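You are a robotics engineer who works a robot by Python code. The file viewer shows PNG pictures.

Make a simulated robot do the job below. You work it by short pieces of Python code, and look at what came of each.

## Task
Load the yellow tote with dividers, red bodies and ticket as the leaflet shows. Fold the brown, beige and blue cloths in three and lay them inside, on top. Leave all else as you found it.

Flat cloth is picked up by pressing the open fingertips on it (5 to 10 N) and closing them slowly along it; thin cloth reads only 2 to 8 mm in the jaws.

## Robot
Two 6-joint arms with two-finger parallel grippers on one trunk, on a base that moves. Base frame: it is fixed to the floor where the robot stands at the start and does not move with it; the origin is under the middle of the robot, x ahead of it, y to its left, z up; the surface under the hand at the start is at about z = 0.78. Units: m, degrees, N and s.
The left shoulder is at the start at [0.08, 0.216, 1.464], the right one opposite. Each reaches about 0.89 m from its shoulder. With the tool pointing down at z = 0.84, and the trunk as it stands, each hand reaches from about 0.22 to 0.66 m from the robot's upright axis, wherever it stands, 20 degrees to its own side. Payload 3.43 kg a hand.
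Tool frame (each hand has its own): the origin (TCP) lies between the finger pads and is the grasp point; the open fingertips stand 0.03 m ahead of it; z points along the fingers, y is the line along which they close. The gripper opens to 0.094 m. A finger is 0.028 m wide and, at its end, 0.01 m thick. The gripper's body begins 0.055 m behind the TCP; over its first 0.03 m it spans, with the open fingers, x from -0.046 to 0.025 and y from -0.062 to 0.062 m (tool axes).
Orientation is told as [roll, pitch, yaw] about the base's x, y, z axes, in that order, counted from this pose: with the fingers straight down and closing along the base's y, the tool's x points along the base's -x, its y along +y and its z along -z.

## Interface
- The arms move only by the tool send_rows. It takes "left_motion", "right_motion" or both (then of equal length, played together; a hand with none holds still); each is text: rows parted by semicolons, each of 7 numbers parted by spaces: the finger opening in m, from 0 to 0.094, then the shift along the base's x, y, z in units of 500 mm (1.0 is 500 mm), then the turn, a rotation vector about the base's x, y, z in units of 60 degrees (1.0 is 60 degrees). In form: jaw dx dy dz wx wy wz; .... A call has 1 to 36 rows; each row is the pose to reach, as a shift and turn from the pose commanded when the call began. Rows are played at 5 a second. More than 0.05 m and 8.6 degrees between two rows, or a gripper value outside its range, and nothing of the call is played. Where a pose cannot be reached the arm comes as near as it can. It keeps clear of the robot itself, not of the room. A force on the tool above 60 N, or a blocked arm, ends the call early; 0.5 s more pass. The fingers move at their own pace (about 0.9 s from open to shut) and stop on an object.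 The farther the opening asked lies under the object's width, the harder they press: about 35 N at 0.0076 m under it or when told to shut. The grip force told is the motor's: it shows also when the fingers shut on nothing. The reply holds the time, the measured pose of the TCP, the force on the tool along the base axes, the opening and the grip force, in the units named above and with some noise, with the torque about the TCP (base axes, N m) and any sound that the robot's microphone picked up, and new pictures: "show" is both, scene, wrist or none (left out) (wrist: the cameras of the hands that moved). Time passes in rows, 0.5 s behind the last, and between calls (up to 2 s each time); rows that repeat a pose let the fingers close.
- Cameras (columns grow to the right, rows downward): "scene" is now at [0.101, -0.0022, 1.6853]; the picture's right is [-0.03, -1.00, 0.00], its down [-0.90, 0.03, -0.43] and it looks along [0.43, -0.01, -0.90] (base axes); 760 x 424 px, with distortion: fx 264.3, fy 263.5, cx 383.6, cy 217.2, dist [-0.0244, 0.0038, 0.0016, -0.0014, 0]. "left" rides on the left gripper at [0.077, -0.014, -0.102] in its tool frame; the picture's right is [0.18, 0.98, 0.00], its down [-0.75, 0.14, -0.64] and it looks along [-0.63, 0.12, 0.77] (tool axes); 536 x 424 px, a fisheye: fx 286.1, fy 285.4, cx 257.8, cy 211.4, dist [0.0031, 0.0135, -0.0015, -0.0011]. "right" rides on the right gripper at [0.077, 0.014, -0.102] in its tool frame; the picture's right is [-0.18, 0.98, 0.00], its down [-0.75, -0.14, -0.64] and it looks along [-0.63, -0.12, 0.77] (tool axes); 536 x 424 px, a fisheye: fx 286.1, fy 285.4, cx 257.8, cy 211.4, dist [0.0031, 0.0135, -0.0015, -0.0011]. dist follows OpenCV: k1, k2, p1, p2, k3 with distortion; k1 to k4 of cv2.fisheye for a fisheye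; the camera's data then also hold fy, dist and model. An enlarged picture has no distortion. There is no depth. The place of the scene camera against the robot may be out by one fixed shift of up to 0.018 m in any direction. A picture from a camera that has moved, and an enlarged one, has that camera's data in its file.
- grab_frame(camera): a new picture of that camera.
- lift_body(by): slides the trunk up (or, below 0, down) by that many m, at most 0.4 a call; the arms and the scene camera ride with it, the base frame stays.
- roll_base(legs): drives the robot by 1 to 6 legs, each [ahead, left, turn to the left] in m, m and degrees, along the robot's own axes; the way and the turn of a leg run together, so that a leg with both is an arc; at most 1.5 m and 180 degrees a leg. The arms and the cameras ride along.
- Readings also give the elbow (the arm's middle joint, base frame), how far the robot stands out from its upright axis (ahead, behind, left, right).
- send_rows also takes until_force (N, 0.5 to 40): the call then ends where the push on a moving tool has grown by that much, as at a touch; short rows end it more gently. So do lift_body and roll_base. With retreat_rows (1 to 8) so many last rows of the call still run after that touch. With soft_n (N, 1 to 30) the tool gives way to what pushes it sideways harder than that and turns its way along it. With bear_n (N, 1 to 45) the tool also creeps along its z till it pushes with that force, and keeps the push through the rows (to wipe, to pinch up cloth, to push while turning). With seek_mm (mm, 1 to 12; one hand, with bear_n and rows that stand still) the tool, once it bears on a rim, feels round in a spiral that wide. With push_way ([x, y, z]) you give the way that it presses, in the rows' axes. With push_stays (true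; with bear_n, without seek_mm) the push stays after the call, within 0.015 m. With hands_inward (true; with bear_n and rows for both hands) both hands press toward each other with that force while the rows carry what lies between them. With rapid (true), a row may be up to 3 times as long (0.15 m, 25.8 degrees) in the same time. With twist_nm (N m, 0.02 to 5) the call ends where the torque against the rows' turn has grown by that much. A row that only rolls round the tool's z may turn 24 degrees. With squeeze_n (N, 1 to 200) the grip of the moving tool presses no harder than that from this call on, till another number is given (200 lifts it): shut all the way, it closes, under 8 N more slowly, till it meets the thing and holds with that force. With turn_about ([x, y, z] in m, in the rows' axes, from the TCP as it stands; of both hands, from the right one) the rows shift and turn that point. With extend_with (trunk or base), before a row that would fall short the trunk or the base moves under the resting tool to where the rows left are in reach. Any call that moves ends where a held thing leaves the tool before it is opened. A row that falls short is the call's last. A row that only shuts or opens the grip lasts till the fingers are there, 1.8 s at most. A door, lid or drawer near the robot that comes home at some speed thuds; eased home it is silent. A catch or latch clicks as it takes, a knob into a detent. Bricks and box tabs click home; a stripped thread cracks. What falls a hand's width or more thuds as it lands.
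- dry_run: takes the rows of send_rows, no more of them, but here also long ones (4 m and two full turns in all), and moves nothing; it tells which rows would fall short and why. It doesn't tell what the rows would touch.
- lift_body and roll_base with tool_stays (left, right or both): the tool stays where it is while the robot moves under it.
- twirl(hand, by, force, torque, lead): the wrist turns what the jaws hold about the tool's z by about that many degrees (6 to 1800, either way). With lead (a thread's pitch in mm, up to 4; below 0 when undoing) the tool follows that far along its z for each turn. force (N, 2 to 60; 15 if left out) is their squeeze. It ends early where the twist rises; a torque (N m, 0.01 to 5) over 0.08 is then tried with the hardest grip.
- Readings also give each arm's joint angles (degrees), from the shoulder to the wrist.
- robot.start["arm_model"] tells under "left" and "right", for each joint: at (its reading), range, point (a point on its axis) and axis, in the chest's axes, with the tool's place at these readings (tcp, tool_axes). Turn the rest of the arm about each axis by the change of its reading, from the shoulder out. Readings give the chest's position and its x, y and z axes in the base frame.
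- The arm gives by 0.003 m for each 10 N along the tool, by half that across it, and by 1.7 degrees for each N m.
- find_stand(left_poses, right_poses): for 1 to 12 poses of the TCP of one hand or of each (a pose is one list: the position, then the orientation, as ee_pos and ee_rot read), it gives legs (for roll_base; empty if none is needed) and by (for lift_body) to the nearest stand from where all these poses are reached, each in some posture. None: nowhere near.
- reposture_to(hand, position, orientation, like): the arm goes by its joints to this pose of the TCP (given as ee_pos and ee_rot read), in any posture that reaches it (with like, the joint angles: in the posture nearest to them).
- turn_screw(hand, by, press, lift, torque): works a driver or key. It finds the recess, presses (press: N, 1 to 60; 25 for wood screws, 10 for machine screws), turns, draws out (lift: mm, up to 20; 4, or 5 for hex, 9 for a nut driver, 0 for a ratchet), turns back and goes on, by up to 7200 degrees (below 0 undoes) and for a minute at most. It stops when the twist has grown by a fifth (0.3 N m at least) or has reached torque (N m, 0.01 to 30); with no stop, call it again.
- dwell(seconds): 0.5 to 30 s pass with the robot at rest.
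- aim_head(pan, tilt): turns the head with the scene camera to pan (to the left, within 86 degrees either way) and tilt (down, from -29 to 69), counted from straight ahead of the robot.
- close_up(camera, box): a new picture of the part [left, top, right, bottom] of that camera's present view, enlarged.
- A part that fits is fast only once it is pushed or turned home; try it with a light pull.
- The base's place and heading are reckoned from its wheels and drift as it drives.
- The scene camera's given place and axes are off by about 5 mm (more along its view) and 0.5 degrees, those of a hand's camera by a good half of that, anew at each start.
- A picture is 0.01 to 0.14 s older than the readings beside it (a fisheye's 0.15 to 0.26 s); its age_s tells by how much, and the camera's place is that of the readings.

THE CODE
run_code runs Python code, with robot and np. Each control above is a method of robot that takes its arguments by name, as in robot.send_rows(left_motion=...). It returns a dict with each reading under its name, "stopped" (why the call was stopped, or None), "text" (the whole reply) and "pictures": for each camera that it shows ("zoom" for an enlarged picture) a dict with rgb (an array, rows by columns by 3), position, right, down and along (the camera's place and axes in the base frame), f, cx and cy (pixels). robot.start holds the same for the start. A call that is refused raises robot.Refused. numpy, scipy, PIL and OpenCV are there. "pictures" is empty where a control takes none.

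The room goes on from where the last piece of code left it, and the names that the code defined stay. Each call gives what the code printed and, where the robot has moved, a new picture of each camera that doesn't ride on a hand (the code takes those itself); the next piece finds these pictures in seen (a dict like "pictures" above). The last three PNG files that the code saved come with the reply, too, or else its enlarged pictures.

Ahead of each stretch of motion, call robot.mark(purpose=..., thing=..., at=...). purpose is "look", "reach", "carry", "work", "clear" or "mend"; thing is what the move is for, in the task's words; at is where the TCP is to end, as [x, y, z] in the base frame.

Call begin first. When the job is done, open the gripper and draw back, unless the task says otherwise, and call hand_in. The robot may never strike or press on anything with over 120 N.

Request:
begin()

```text
The code runs in /workdir/runs/start0.
clock: 0.0
left_ee_pos: [0.4928, 0.1897, 1.0023]
left_ee_rot: [0.0, 0.0, 0.0]
left_force: [0.0, 0.0, 0.0]
left_wrist_torque: [0.0, 0.0, 0.0]
left_width: 0.094
left_grasp_force: 0.0
left_joint angles: [-3.6, 11.2, 0.0, 102.0, 0.0, -113.3, 3.6]
left_elbow: [0.187, 0.209, 1.116]
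right_ee_pos: [0.4201, -0.1891, 0.9863]
right_ee_rot: [0.0, 0.0, 0.0]
right_force: [0.0, 0.0, 0.0]
right_wrist_torque: [0.0, 0.0, 0.0]
right_width: 0.094
right_grasp_force: 0.1
right_joint angles: [-4.4, -0.5, 0.0, 113.5, 0.0, -113.0, 4.5]
right_elbow: [0.114, -0.213, 1.102]
trunk travel left (down, up): [-0.796, 0.044]
robot x, y, heading: [0.0032, -0.001, -0.1]
stands out: [0.54, 0.33, 0.3, 0.3]
chest position: [0.0003, 0.0, 1.4641]
chest axes: [[1.0, 0.0, -0.0002], [0.0, 1.0, 0.0], [0.0002, 0.0, 1.0]]
head pan, tilt: [-1.8, 64.5]
at 0 s; pictures: scene
```

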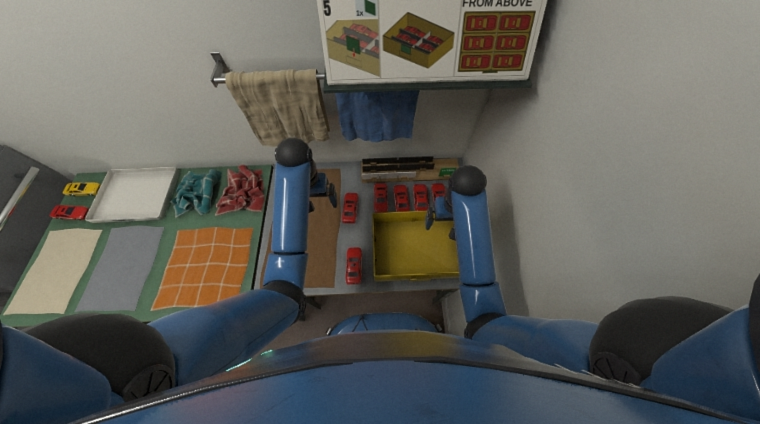

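```python
print(robot.start.keys())
print(robot.start['text'])
print(robot.start['arm_model'])
from PIL import Image
def save(p,name,scale=1):
    im=Image.fromarray(p['rgb'])
    if scale!=1: im=im.resize((int(im.width*scale),int(im.height*scale)),Image.LANCZOS)
    im.save(name)
r=robot.close_up(camera='scene',box=[310,0,550,100]); z1=r['pictures']['zoom']; save(z1,'a.png')
print({k:v for k,v in z1.items() if k!='rgb'}, z1['rgb'].shape)
r=robot.close_up(camera='scene',box=[320,145,500,295]); z2=r['pictures']['zoom']; save(z2,'b.png')
r=robot.close_up(camera='scene',box=[0,130,350,330]); z3=r['pictures']['zoom']; save(z3,'c.png')
```

```text
dict_keys(['stopped', 'text', 'clock', 'left_ee_pos', 'left_ee_rot', 'left_force', 'left_wrist_torque', 'left_width', 'left_grasp_force', 'left_joint angles', 'left_elbow', 'right_ee_pos', 'right_ee_rot', 'right_force', 'right_wrist_torque', 'right_width', 'right_grasp_force', 'right_joint angles', 'right_elbow', 'trunk travel left (down, up)', 'robot x, y, heading', 'stands out', 'chest position', 'chest axes', 'head pan, tilt', 'pictures', 'arm_model'])
clock: 0.0
left_ee_pos: [0.4928, 0.1897, 1.0023]
left_ee_rot: [0.0, 0.0, 0.0]
left_force: [0.0, 0.0, 0.0]
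left_wrist_torque: [0.0, 0.0, 0.0]
left_width: 0.094
left_grasp_force: 0.0
left_joint angles: [-3.6, 11.2, 0.0, 102.0, 0.0, -113.3, 3.6]
left_elbow: [0.187, 0.209, 1.116]
right_ee_pos: [0.4201, -0.1891, 0.9863]
right_ee_rot: [0.0, 0.0, 0.0]
right_force: [0.0, 0.0, 0.0]
right_wrist_torque: [0.0, 0.0, 0.0]
right_width: 0.094
right_grasp_force: 0.1
right_joint angles: [-4.4, -0.5, 0.0, 113.5, 0.0, -113.0, 4.5]
right_elbow: [0.114, -0.213, 1.102]
trunk travel left (down, up): [-0.796, 0.044]
robot x, y, heading: [0.0032, -0.001, -0.1]
stands out: [0.54, 0.33, 0.3, 0.3]
chest position: [0.0003, 0.0, 1.4641]
chest axes: [[1.0, 0.0, -0.0002], [0.0, 1.0, 0.0], [0.0002, 0.0, 1.0]]
head pan, tilt: [-1.8, 64.5]
{'left': {'at': [-3.59, 11.25, 0.0, 102.05, 0.02, -113.28, 3.56], 'range': [[-107.0, 107.0], [-66.0, 124.0], [0.0, 0.0], [2.0, 147.0], [-164.0, 164.0], [-115.0, 115.0], [-172.0, 172.0]], 'point': [[0.0797, 0.2156, 0.1021], [0.0797, 0.2156, 0.0002], [0.1009, 0.2143, -0.1064], [0.1866, 0.2089, -0.348], [0.2943, 0.2022, -0.3418], [0.4923, 0.1898, -0.2564], [0.4923, 0.1898, -0.3264]], 'axis': [[-0.0002, 0.0, 1.0], [-0.0626, -0.998, 0.0], [0.0, 0.0, 0.0], [-0.0626, -0.998, 0.0], [-0.9166, 0.0575, -0.3957], [-0.0627, -0.998, 0.0002], [-0.0005, 0.0003, 1.0]], 'slides': [False, False, False, False, False, False, False], 'tcp': [0.4924, 0.1897, -0.4614], 'tool_axes': [[-1.0, 0.0006, -0.0005], [0.0006, 1.0, -0.0003], [0.0005, -0.0003, -1.0]]}, 'right': {'at': [-4.45, -0.47, 0.0, 113.48, 0.01, -112.96, 4.47], 'range': [[-107.0, 107.0], [-66.0, 124.0], [0.0, 0.0], [2.0, 147.0], [-164.0, 164.0], [-115.0, 115.0], [-172.0, 172.0]], 'point': [[0.0797, -0.2156, 0.1021], [0.0797, -0.2156, 0.0002], [0.0788, -0.2157, -0.1085], [0.1137, -0.213, -0.3625], [0.2214, -0.2046, -0.3568], [0.4195, -0.1892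, -0.2724], [0.4196, -0.1892, -0.3424]], 'axis': [[0.0002, 0.0, -1.0], [0.0776, -0.997, 0.0], [0.0, 0.0, 0.0], [0.0776, -0.997, 0.0], [0.9176, 0.0714, 0.391], [0.0777, -0.997, -0.0002], [0.0009, 0.0002, -1.0]], 'slides': [False, False, False, False, False, False, False], 'tcp': [0.4197, -0.1891, -0.4774], 'tool_axes': [[-1.0, 0.0002, -0.0009], [0.0002, 1.0, 0.0002], [0.0009, 0.0002, -1.0]]}}
{'position': array([ 0.101 , -0.0022,  1.6853]), 'right': array([-0.0311, -0.9995,  0.    ]), 'down': array([-0.9019,  0.0281, -0.431 ]), 'along': array([ 0.4308, -0.0134, -0.9023]), 'f': 815.7, 'cx': 230.5, 'cy': 712.2, 'age_s': 0.05} (422, 760, 3)
at 0 s; pictures: a.png, b.png, c.png
```

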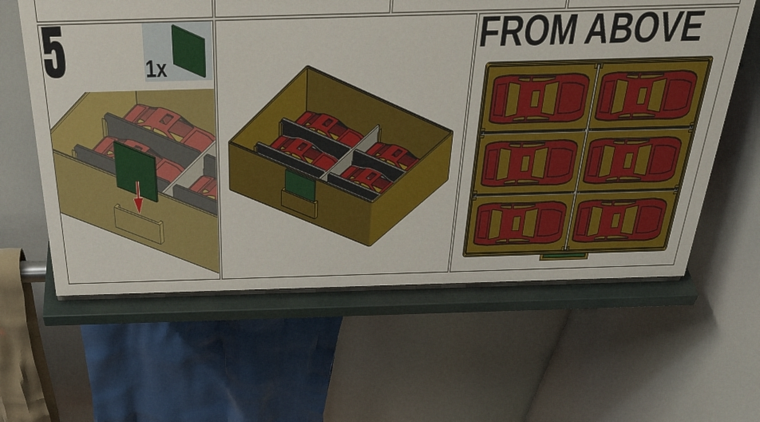

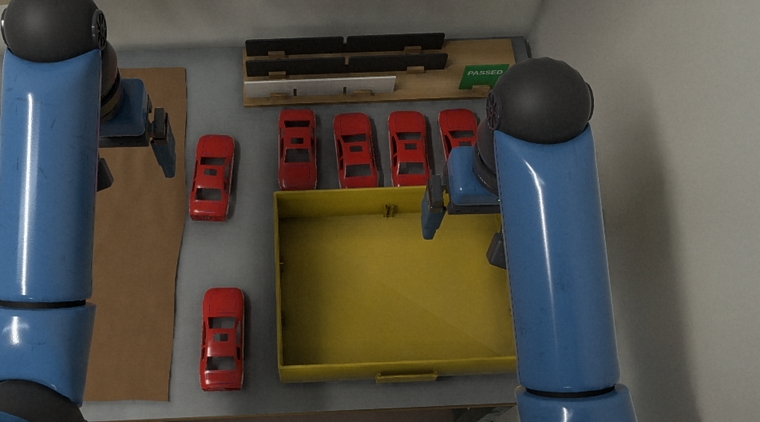

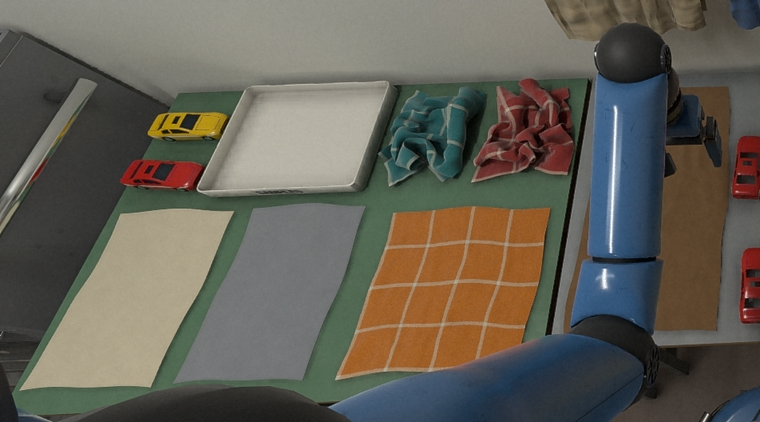

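```python
robot.mark(purpose='look',thing='leaflet',at=[0.42,-0.19,0.99])
r=robot.aim_head(pan=-8,tilt=22)
print(r['text'])
p=r['pictures']['scene']; print({k:v for k,v in p.items() if k!='rgb'})
```

```text
clock: 1.5
left_ee_pos: [0.4928, 0.1897, 1.0023]
left_ee_rot: [0.0, 0.0, 0.0]
left_force: [0.0, 0.0, 0.0]
left_wrist_torque: [0.0, 0.0, -0.01]
left_width: 0.094
left_grasp_force: 0.0
left_joint angles: [-3.6, 11.3, 0.0, 102.0, 0.0, -113.3, 3.6]
left_elbow: [0.187, 0.209, 1.116]
right_ee_pos: [0.4201, -0.1892, 0.9863]
right_ee_rot: [0.0, 0.0, 0.0]
right_force: [0.1, 0.0, -0.2]
right_wrist_torque: [0.01, 0.0, 0.0]
right_width: 0.094
right_grasp_force: 0.0
right_joint angles: [-4.5, -0.5, 0.0, 113.5, 0.0, -113.0, 4.5]
right_elbow: [0.114, -0.213, 1.102]
trunk travel left (down, up): [-0.796, 0.044]
robot x, y, heading: [0.0032, -0.001, -0.1]
stands out: [0.54, 0.33, 0.3, 0.3]
chest position: [0.0003, 0.0, 1.4641]
chest axes: [[1.0, 0.0, -0.0002], [0.0, 1.0, 0.0], [0.0002, 0.0, 1.0]]
head pan, tilt: [-8.0, 22.0]
{'position': array([ 0.1421, -0.0157,  1.7566]), 'right': array([-0.1395, -0.9902,  0.    ]), 'down': array([-0.3704,  0.0522, -0.9274]), 'along': array([ 0.9183, -0.1293, -0.3741]), 'f': 264.3, 'cx': 383.6, 'cy': 217.2, 'fy': 263.5, 'dist': array([-0.0244,  0.0038,  0.0016, -0.0014,  0.    ]), 'model': 'radial', 'age_s': 0.038}
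at 1 s; pictures: scene
```

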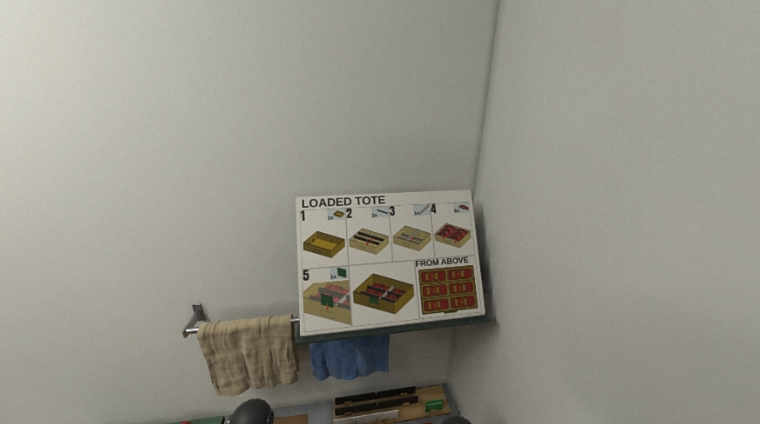

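```python
r=robot.close_up(camera='scene',box=[295,195,395,265]); save(r['pictures']['zoom'],'a.png',1.5)
r=robot.close_up(camera='scene',box=[385,195,485,265]); save(r['pictures']['zoom'],'b.png',1.5)
r=robot.close_up(camera='scene',box=[295,255,490,335]); save(r['pictures']['zoom'],'c.png',1.5)
```

```text
at 1 s; pictures: a.png, b.png, c.png
```

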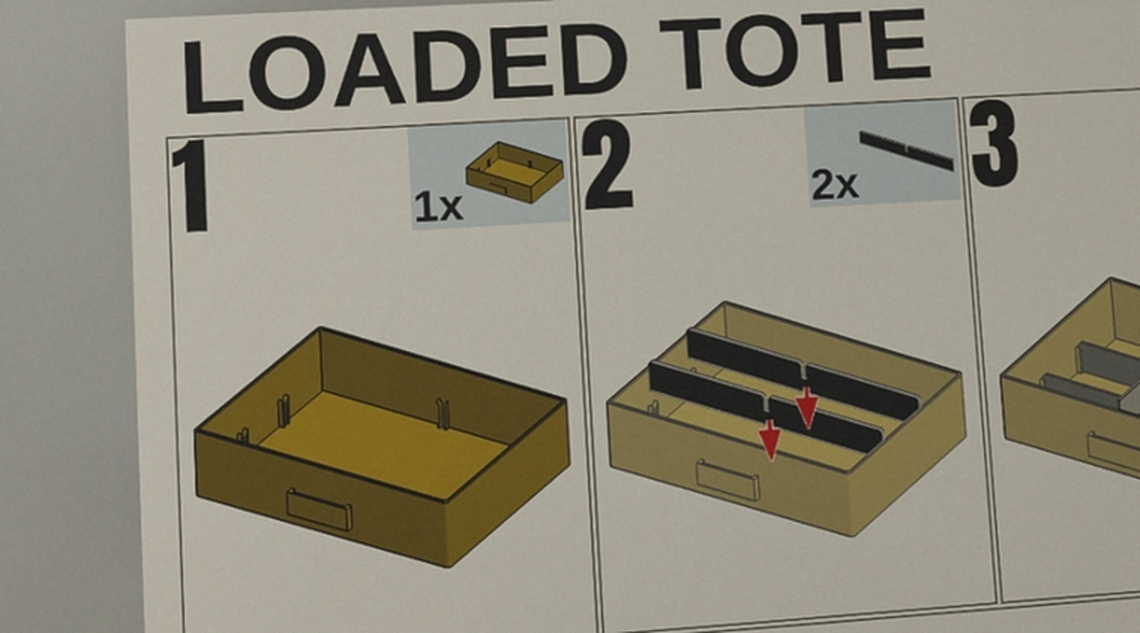

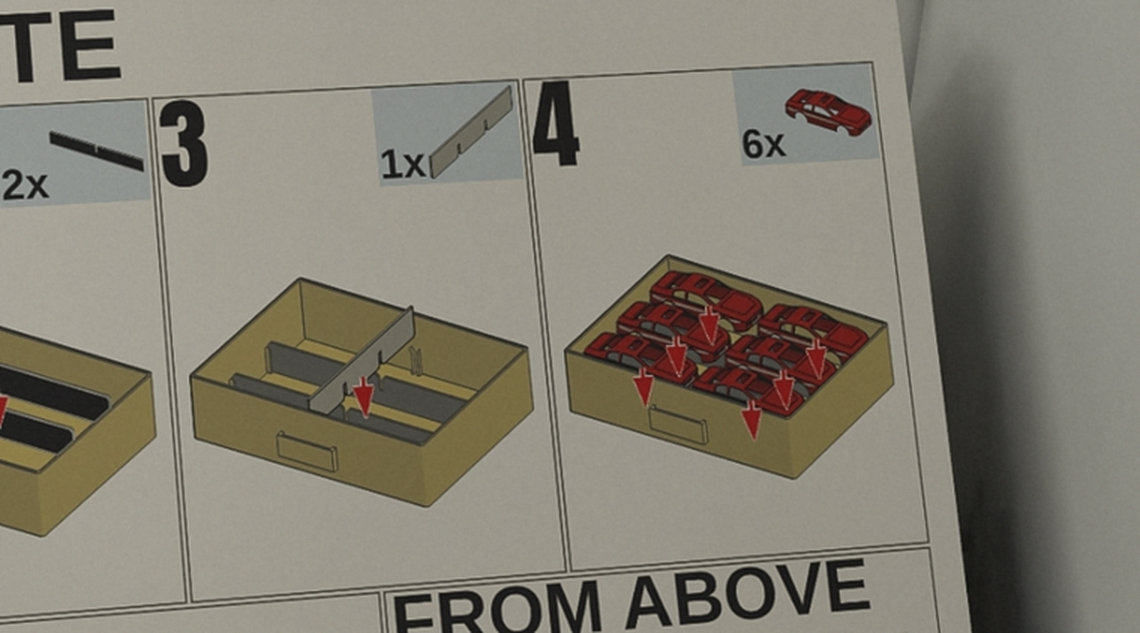

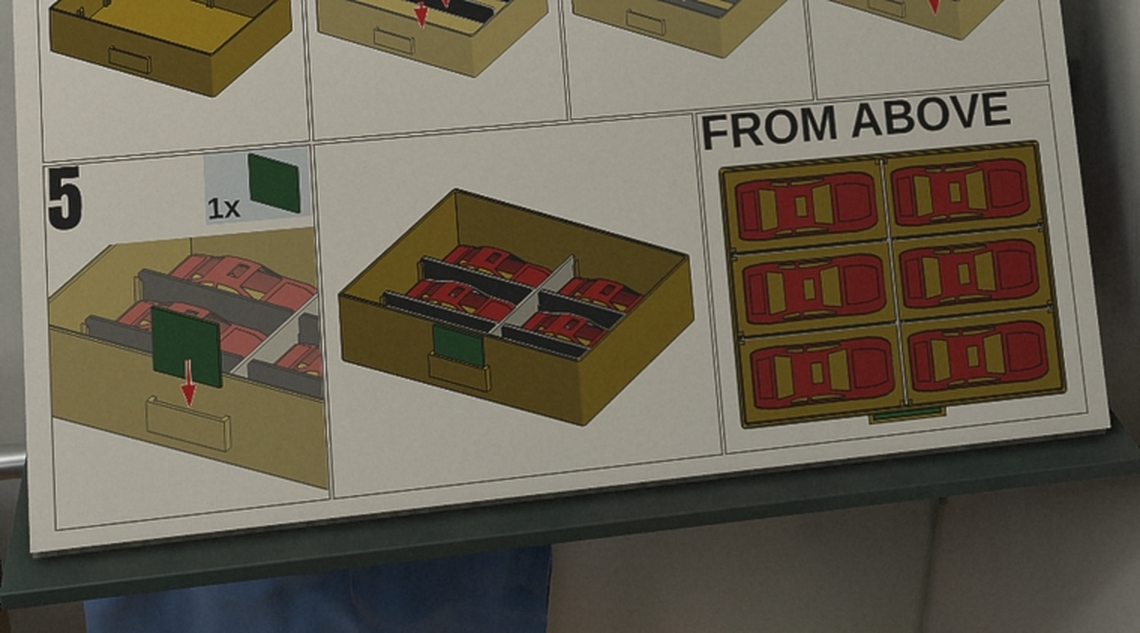

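```python
r=robot.close_up(camera='scene',box=[410,255,490,320]); save(r['pictures']['zoom'],'a.png',1.5)
r=robot.close_up(camera='scene',box=[175,295,410,405]); save(r['pictures']['zoom'],'b.png',1.5)
r=robot.close_up(camera='scene',box=[320,375,460,424]); save(r['pictures']['zoom'],'c.png',1.5)
```

```text
at 1 s; pictures: a.png, b.png, c.png
```

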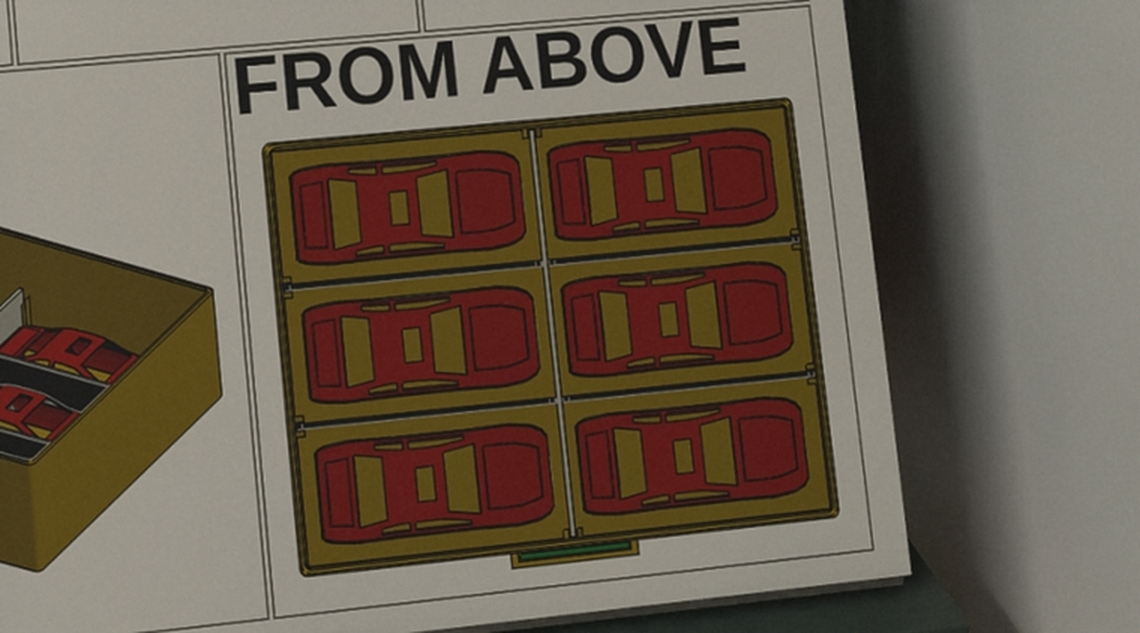

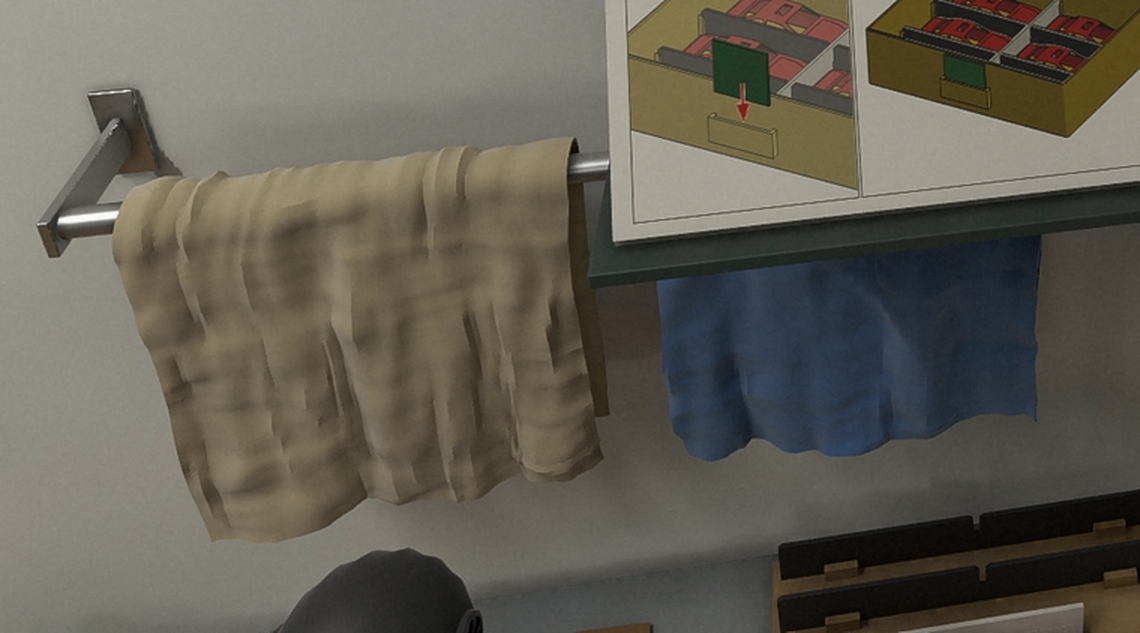

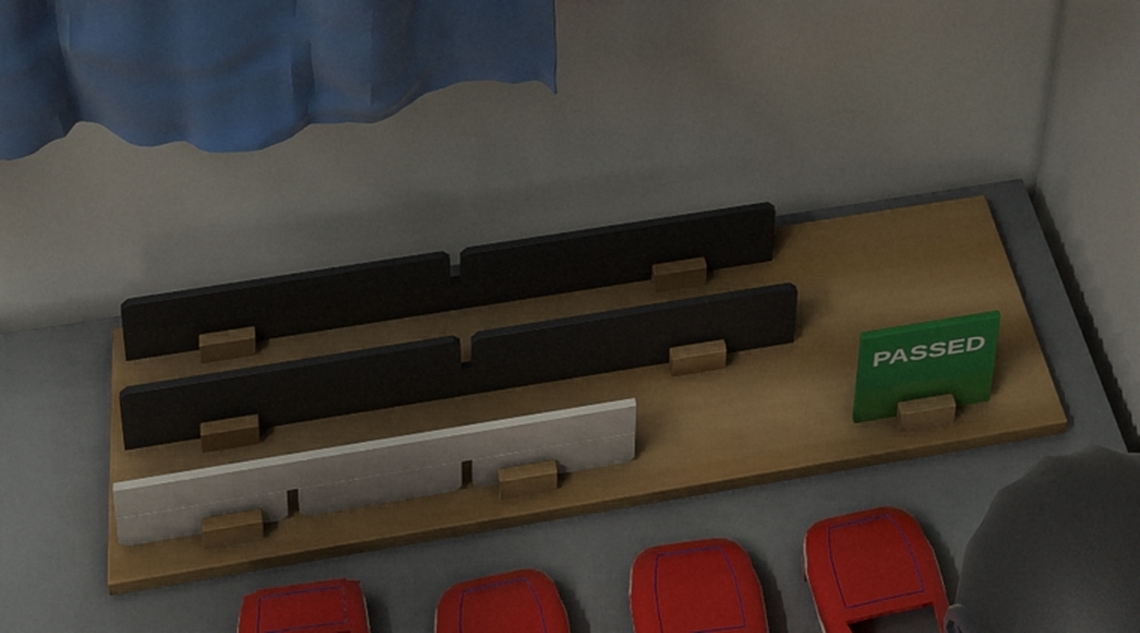

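```python
robot.mark(purpose='look',thing='brown, beige and blue cloths',at=[0.49,0.19,1.0])
r=robot.aim_head(pan=50,tilt=45)
pL=r['pictures']['scene']; print({k:v for k,v in pL.items() if k!='rgb'})
save(pL,'a.png',2)
```

```text
{'position': array([0.0926, 0.0739, 1.714 ]), 'right': array([ 7.649e-01, -6.441e-01, -2.000e-04]), 'down': array([-0.4551, -0.5403, -0.7078]), 'along': array([ 0.4558,  0.5415, -0.7065]), 'f': 264.3, 'cx': 383.6, 'cy': 217.2, 'fy': 263.5, 'dist': array([-0.0244,  0.0038,  0.0016, -0.0014,  0.    ]), 'model': 'radial', 'age_s': 0.04}
at 3 s; pictures: scene, a.png
```

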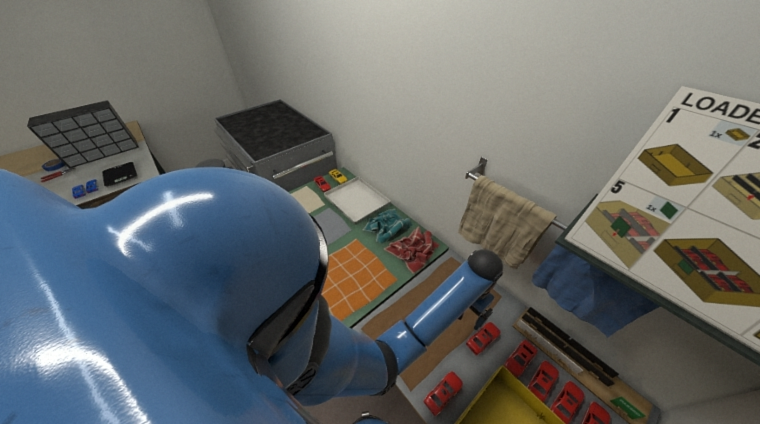

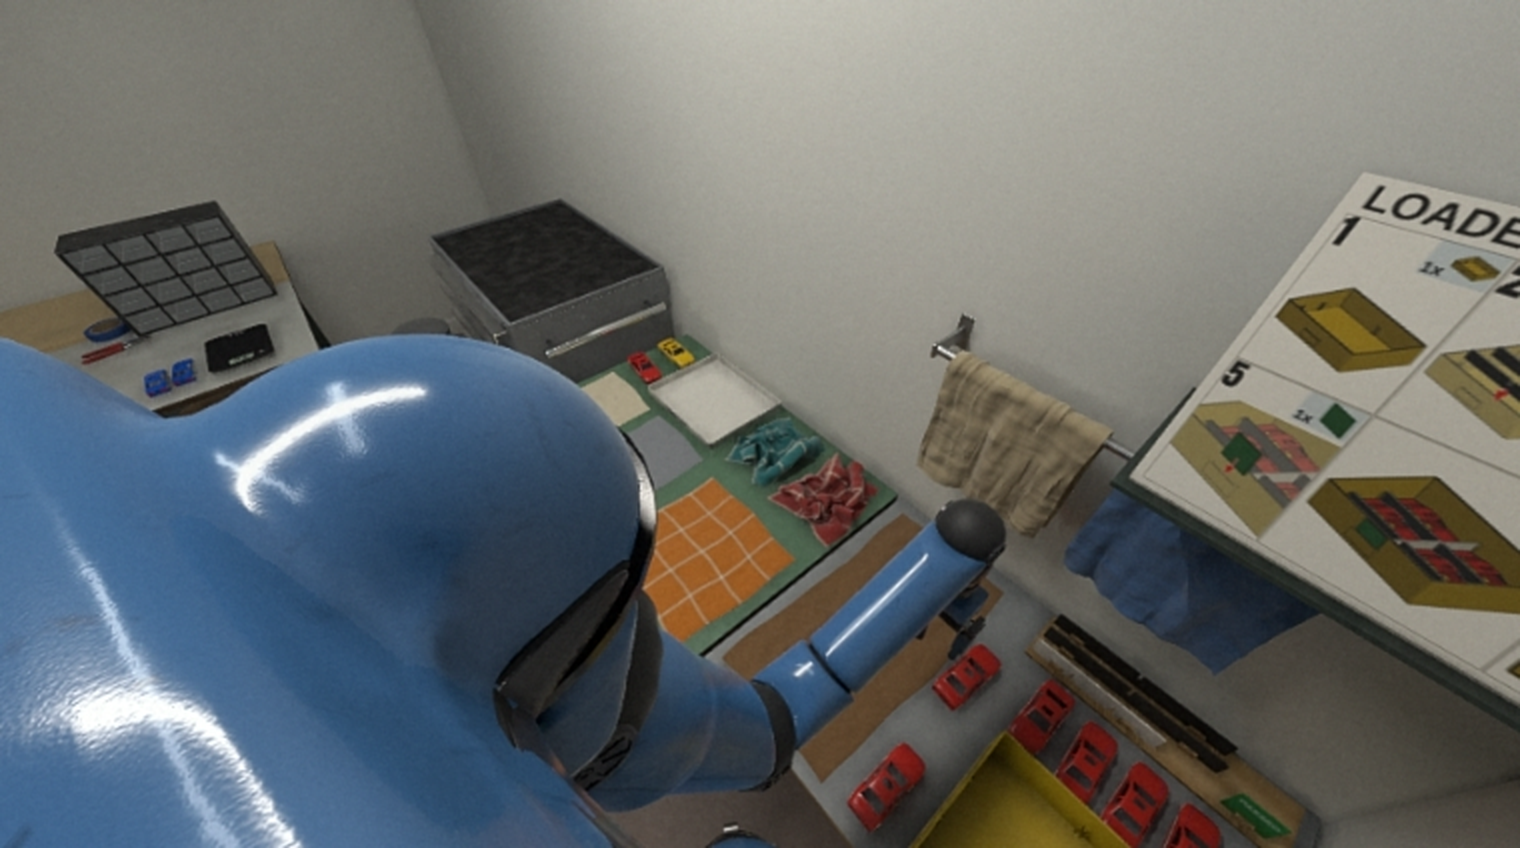

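```python
r=robot.close_up(camera='scene',box=[280,160,460,290]); save(r['pictures']['zoom'],'a.png',1.5)
r=robot.close_up(camera='scene',box=[450,150,680,345]); save(r['pictures']['zoom'],'b.png',1.5)
a=z3['rgb']
for n,(u,v) in dict(beige=(150,290),blue=(280,290),brown=(695,250),tray=(300,140),table=(740,110)).items(): print(n,a[v-8:v+8,u-8:u+8].reshape(-1,3).mean(0))
r=robot.close_up(camera='scene',box=[0,90,230,220]); save(r['pictures']['zoom'],'c.png',1.5)
```

```text
beige [172.81640625 163.515625   138.0390625 ]
blue [115.7734375  117.51953125 117.640625  ]
brown [92.3984375  69.19921875 45.36328125]
tray [182.4453125  179.35546875 166.32421875]
table [92.15234375 93.46875    90.796875  ]
at 3 s; pictures: a.png, b.png, c.png
```

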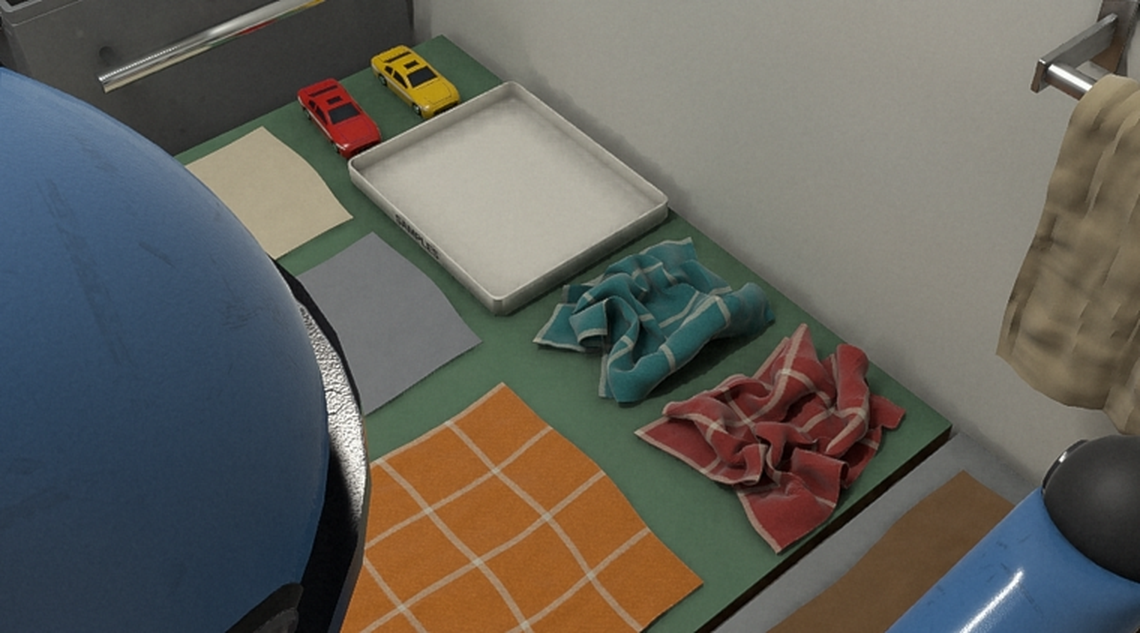

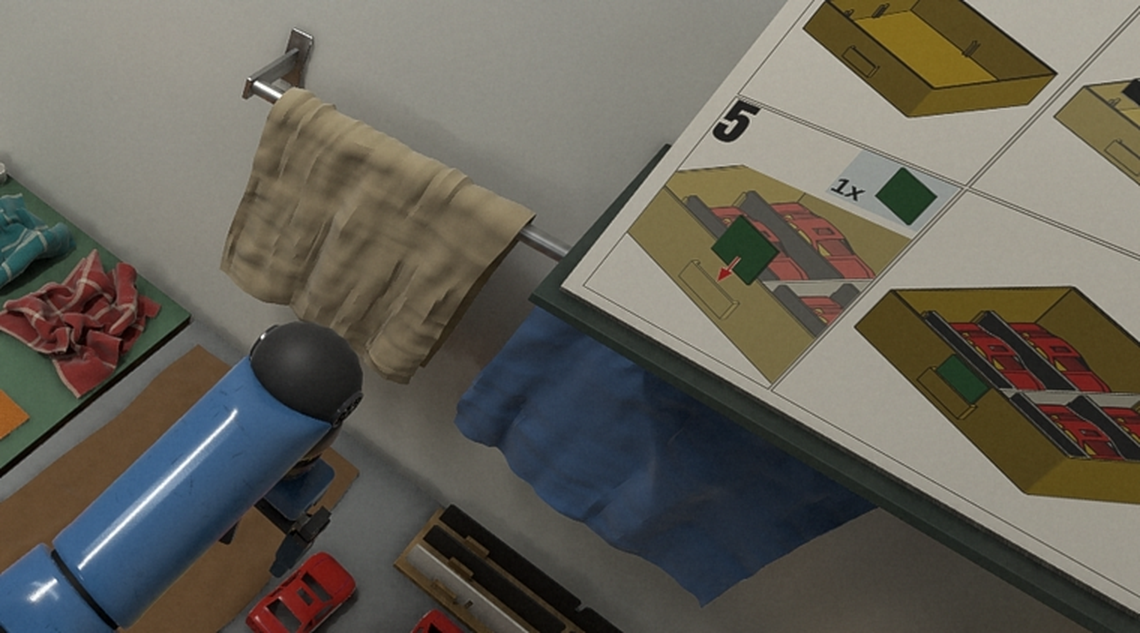

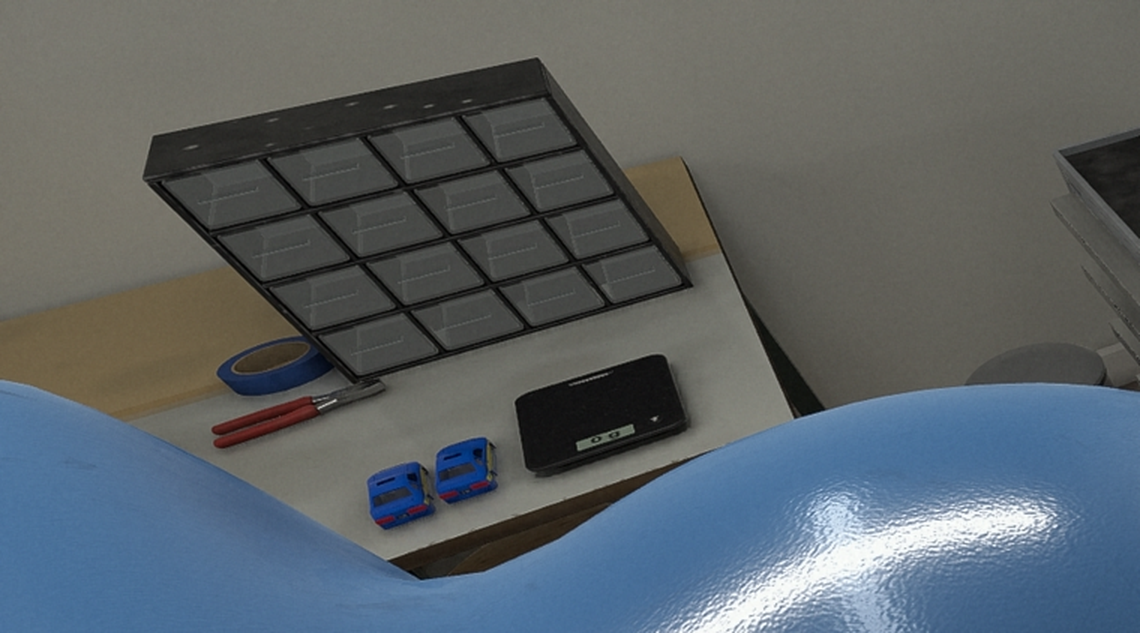

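```python
robot.mark(purpose='look',thing='yellow tote',at=[0.42,-0.19,0.99])
r=robot.aim_head(pan=0,tilt=60)
S0=r['pictures']['scene']; print({k:v for k,v in S0.items() if k!='rgb'})
L0=robot.grab_frame(camera='left')['pictures']['left']; save(L0,'a.png',2)
R0=robot.grab_frame(camera='right')['pictures']['right']; save(R0,'b.png',2)
print({k:v for k,v in R0.items() if k!='rgb'})
```

```text
{'position': array([1.0760e-01, 1.0000e-04, 1.6909e+00]), 'right': array([ 6.e-04, -1.e+00,  0.e+00]), 'down': array([-8.668e-01, -5.000e-04, -4.986e-01]), 'along': array([ 4.986e-01,  3.000e-04, -8.668e-01]), 'f': 264.3, 'cx': 383.6, 'cy': 217.2, 'fy': 263.5, 'dist': array([-0.0244,  0.0038,  0.0016, -0.0014,  0.    ]), 'model': 'radial', 'age_s': 0.018}
{'position': array([ 0.3414, -0.1742,  1.0891]), 'right': array([0.1846, 0.9829, 0.0012]), 'down': array([ 0.7529, -0.1422,  0.6425]), 'along': array([ 0.6317, -0.1177, -0.7662]), 'f': 286.1, 'cx': 257.8, 'cy': 211.4, 'fy': 285.4, 'dist': array([ 0.0031,  0.0135, -0.0015, -0.0011]), 'model': 'fisheye', 'age_s': 0.206}
at 5 s; pictures: scene, a.png, b.png
```

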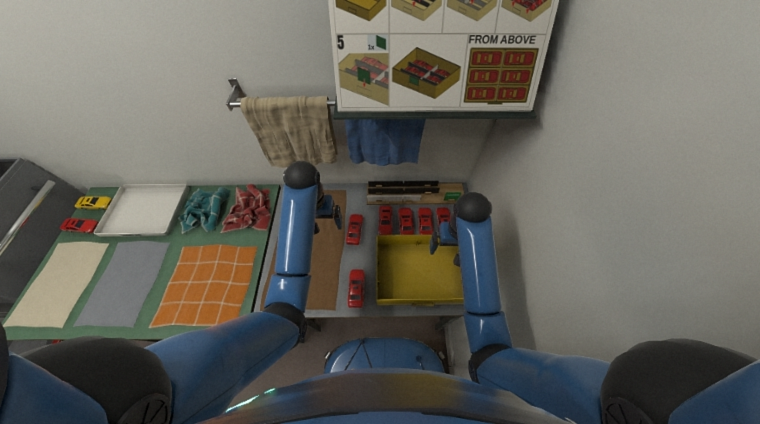

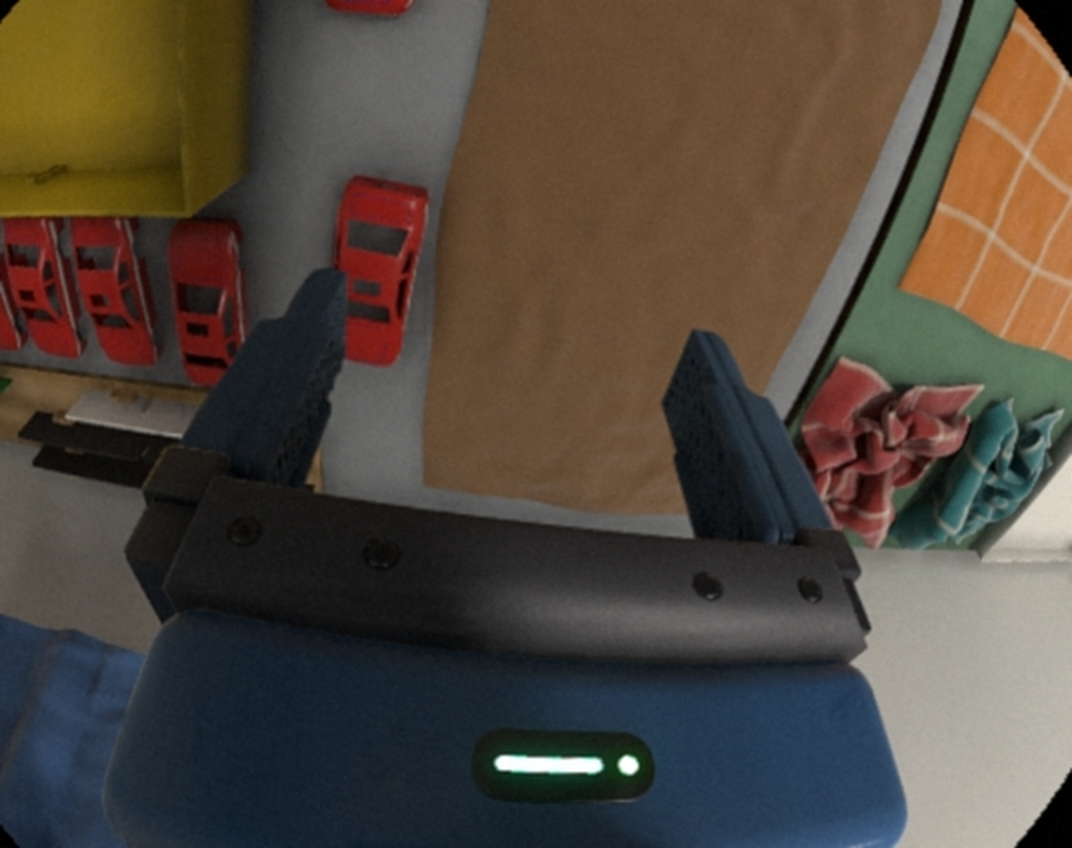

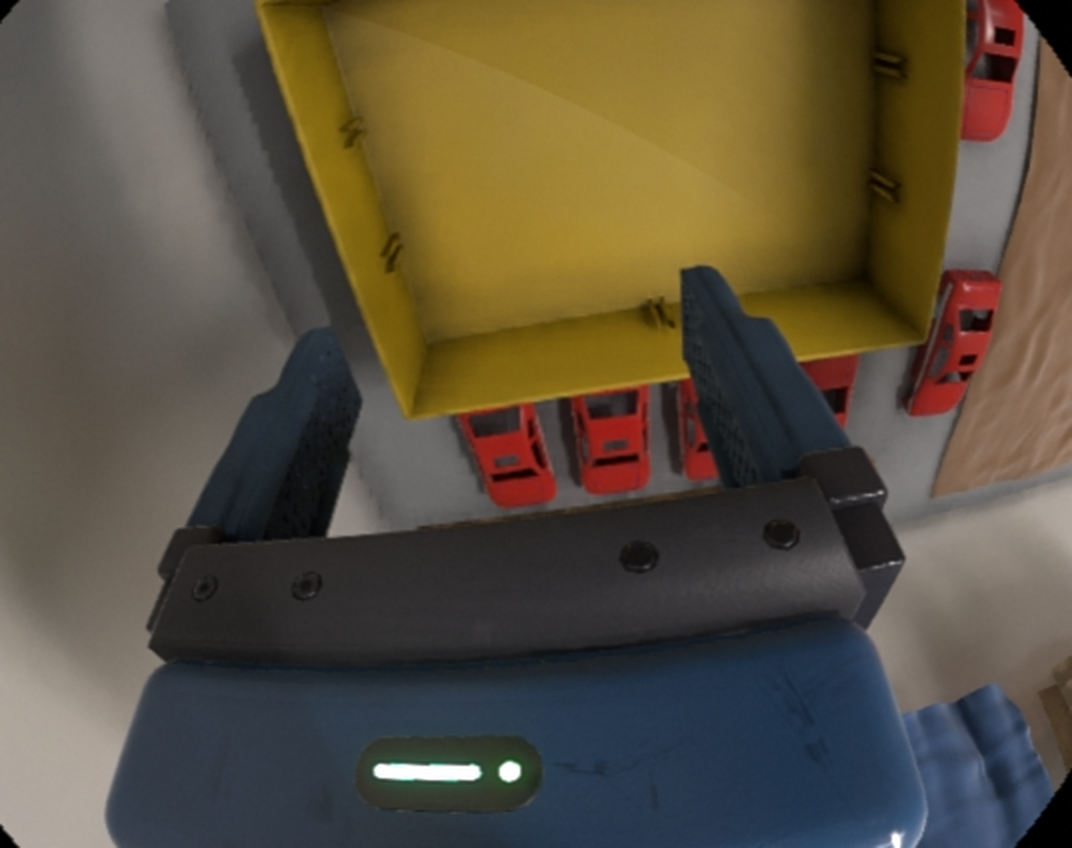

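```python
import cv2, pickle
from scipy.spatial.transform import Rotation as Rot
from scipy.optimize import least_squares
from PIL import ImageDraw
np.set_printoptions(precision=4,suppress=True,linewidth=160)
def camR(p): return np.array([p['right'],p['down'],p['along']],float)
def proj(p,X):
    X=np.atleast_2d(np.asarray(X,float)); c=(X-np.asarray(p['position']))@camR(p).T
    f=p['f']; fy=p.get('fy',f); m=p.get('model')
    if m=='fisheye':
        k=p['dist']; rr=np.hypot(c[:,0],c[:,1]); th=np.arctan2(rr,c[:,2])
        td=th*(1+k[0]*th**2+k[1]*th**4+k[2]*th**6+k[3]*th**8); s=td/np.maximum(rr,1e-12)
        x=c[:,0]*s;y=c[:,1]*s
    else:
        x=c[:,0]/c[:,2];y=c[:,1]/c[:,2]
        if m:
            k=p['dist'];r2=x*x+y*y;d=1+k[0]*r2+k[1]*r2**2+k[4]*r2**3
            x,y=x*d+2*k[2]*x*y+k[3]*(r2+2*x*x), y*d+k[2]*(r2+2*y*y)+2*k[3]*x*y
    return np.c_[f*x+p['cx'],fy*y+p['cy']]
def ray(p,uv):
    f=p['f']; fy=p.get('fy',f); m=p.get('model')
    x=(uv[0]-p['cx'])/f;y=(uv[1]-p['cy'])/fy
    if m=='fisheye':
        k=p['dist'];td=np.hypot(x,y);th=td
        for _ in range(20): th=td/(1+k[0]*th**2+k[1]*th**4+k[2]*th**6+k[3]*th**8)
        c=np.array([x/td*np.sin(th),y/td*np.sin(th),np.cos(th)])
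    else:
        if m:
            K=np.array([[f,0,p['cx']],[0,fy,p['cy']],[0,0,1.]])
            x,y=cv2.undistortPoints(np.array([[uv]],float),K,np.array(p['dist'],float))[0,0]
        c=np.array([x,y,1.]);c/=np.linalg.norm(c)
    return c@camR(p)
def onz(p,uv,z):
    d=ray(p,uv);o=np.asarray(p['position']);return o+d*(z-o[2])/d[2]
def onplane(p,uv,P,n):
    d=ray(p,uv);o=np.asarray(p['position']);return o+d*np.dot(np.array(P)-o,n)/np.dot(d,n)
def tri(*obs):
    A=np.zeros((3,3));b=np.zeros(3);rs=[]
    for p,uv in obs:
        d=ray(p,uv);o=np.asarray(p['position']);M=np.eye(3)-np.outer(d,d);A+=M;b+=M@o;rs.append((M,o))
    X=np.linalg.solve(A,b);return X,[round(float(np.linalg.norm(M@(X-o))),4) for M,o in rs]
def ortho(p,z,x0,x1,y0,y1,res=0.0005,grid=0.02,name=None):
    xs=np.arange(x1,x0,-res);ys=np.arange(y1,y0,-res)
    X,Y=np.meshgrid(xs,ys,indexing='ij')
    uv=proj(p,np.c_[X.ravel(),Y.ravel(),np.full(X.size,z)]).astype(np.float32)
    im=cv2.remap(p['rgb'],uv[:,0].reshape(X.shape),uv[:,1].reshape(X.shape),cv2.INTER_CUBIC)
    if name:
        I=Image.fromarray(im);D=ImageDraw.Draw(I,'RGBA')
        if grid:
            for x in np.arange(np.ceil(x0/grid)*grid,x1,grid):
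                v=(x1-x)/res;D.line([(0,v),(I.width,v)],fill=(0,255,255,50));D.text((2,v-11),'%.2f'%x,fill=(255,255,255,255))
            for y in np.arange(np.ceil(y0/grid)*grid,y1,grid):
                u=(y1-y)/res;D.line([(u,0),(u,I.height)],fill=(0,255,255,50));D.text((u+2,2),'%.2f'%y,fill=(255,255,255,255))
        I.save(name)
    return im
def zoom(cam,box,name=None,scale=1):
    p=robot.close_up(camera=cam,box=[int(b) for b in box])['pictures']['zoom']
    if name: save(p,name,scale)
    return p
def grab(cam,name=None,scale=2):
    p=robot.grab_frame(camera=cam)['pictures'][cam]
    if name: save(p,name,scale)
    return p
Sa=zoom('scene',[360,225,490,310],'a.png',2)
Ra=zoom('right',[110,0,330,220],'b.png',2)
Rb=zoom('right',[310,0,520,220],'c.png',2)
print(Sa['rgb'].shape,Ra['rgb'].shape,{k:v for k,v in Ra.items() if k!='rgb'})
```

```text
(422, 760, 3) (536, 536, 3) {'position': array([ 0.3414, -0.1742,  1.0891]), 'right': array([0.1846, 0.9829, 0.0012]), 'down': array([ 0.7529, -0.1422,  0.6425]), 'along': array([ 0.6317, -0.1177, -0.7662]), 'f': 508.2, 'cx': 368.1, 'cy': 519.1, 'age_s': 0.206}
at 5 s; pictures: a.png, b.png, c.png
```

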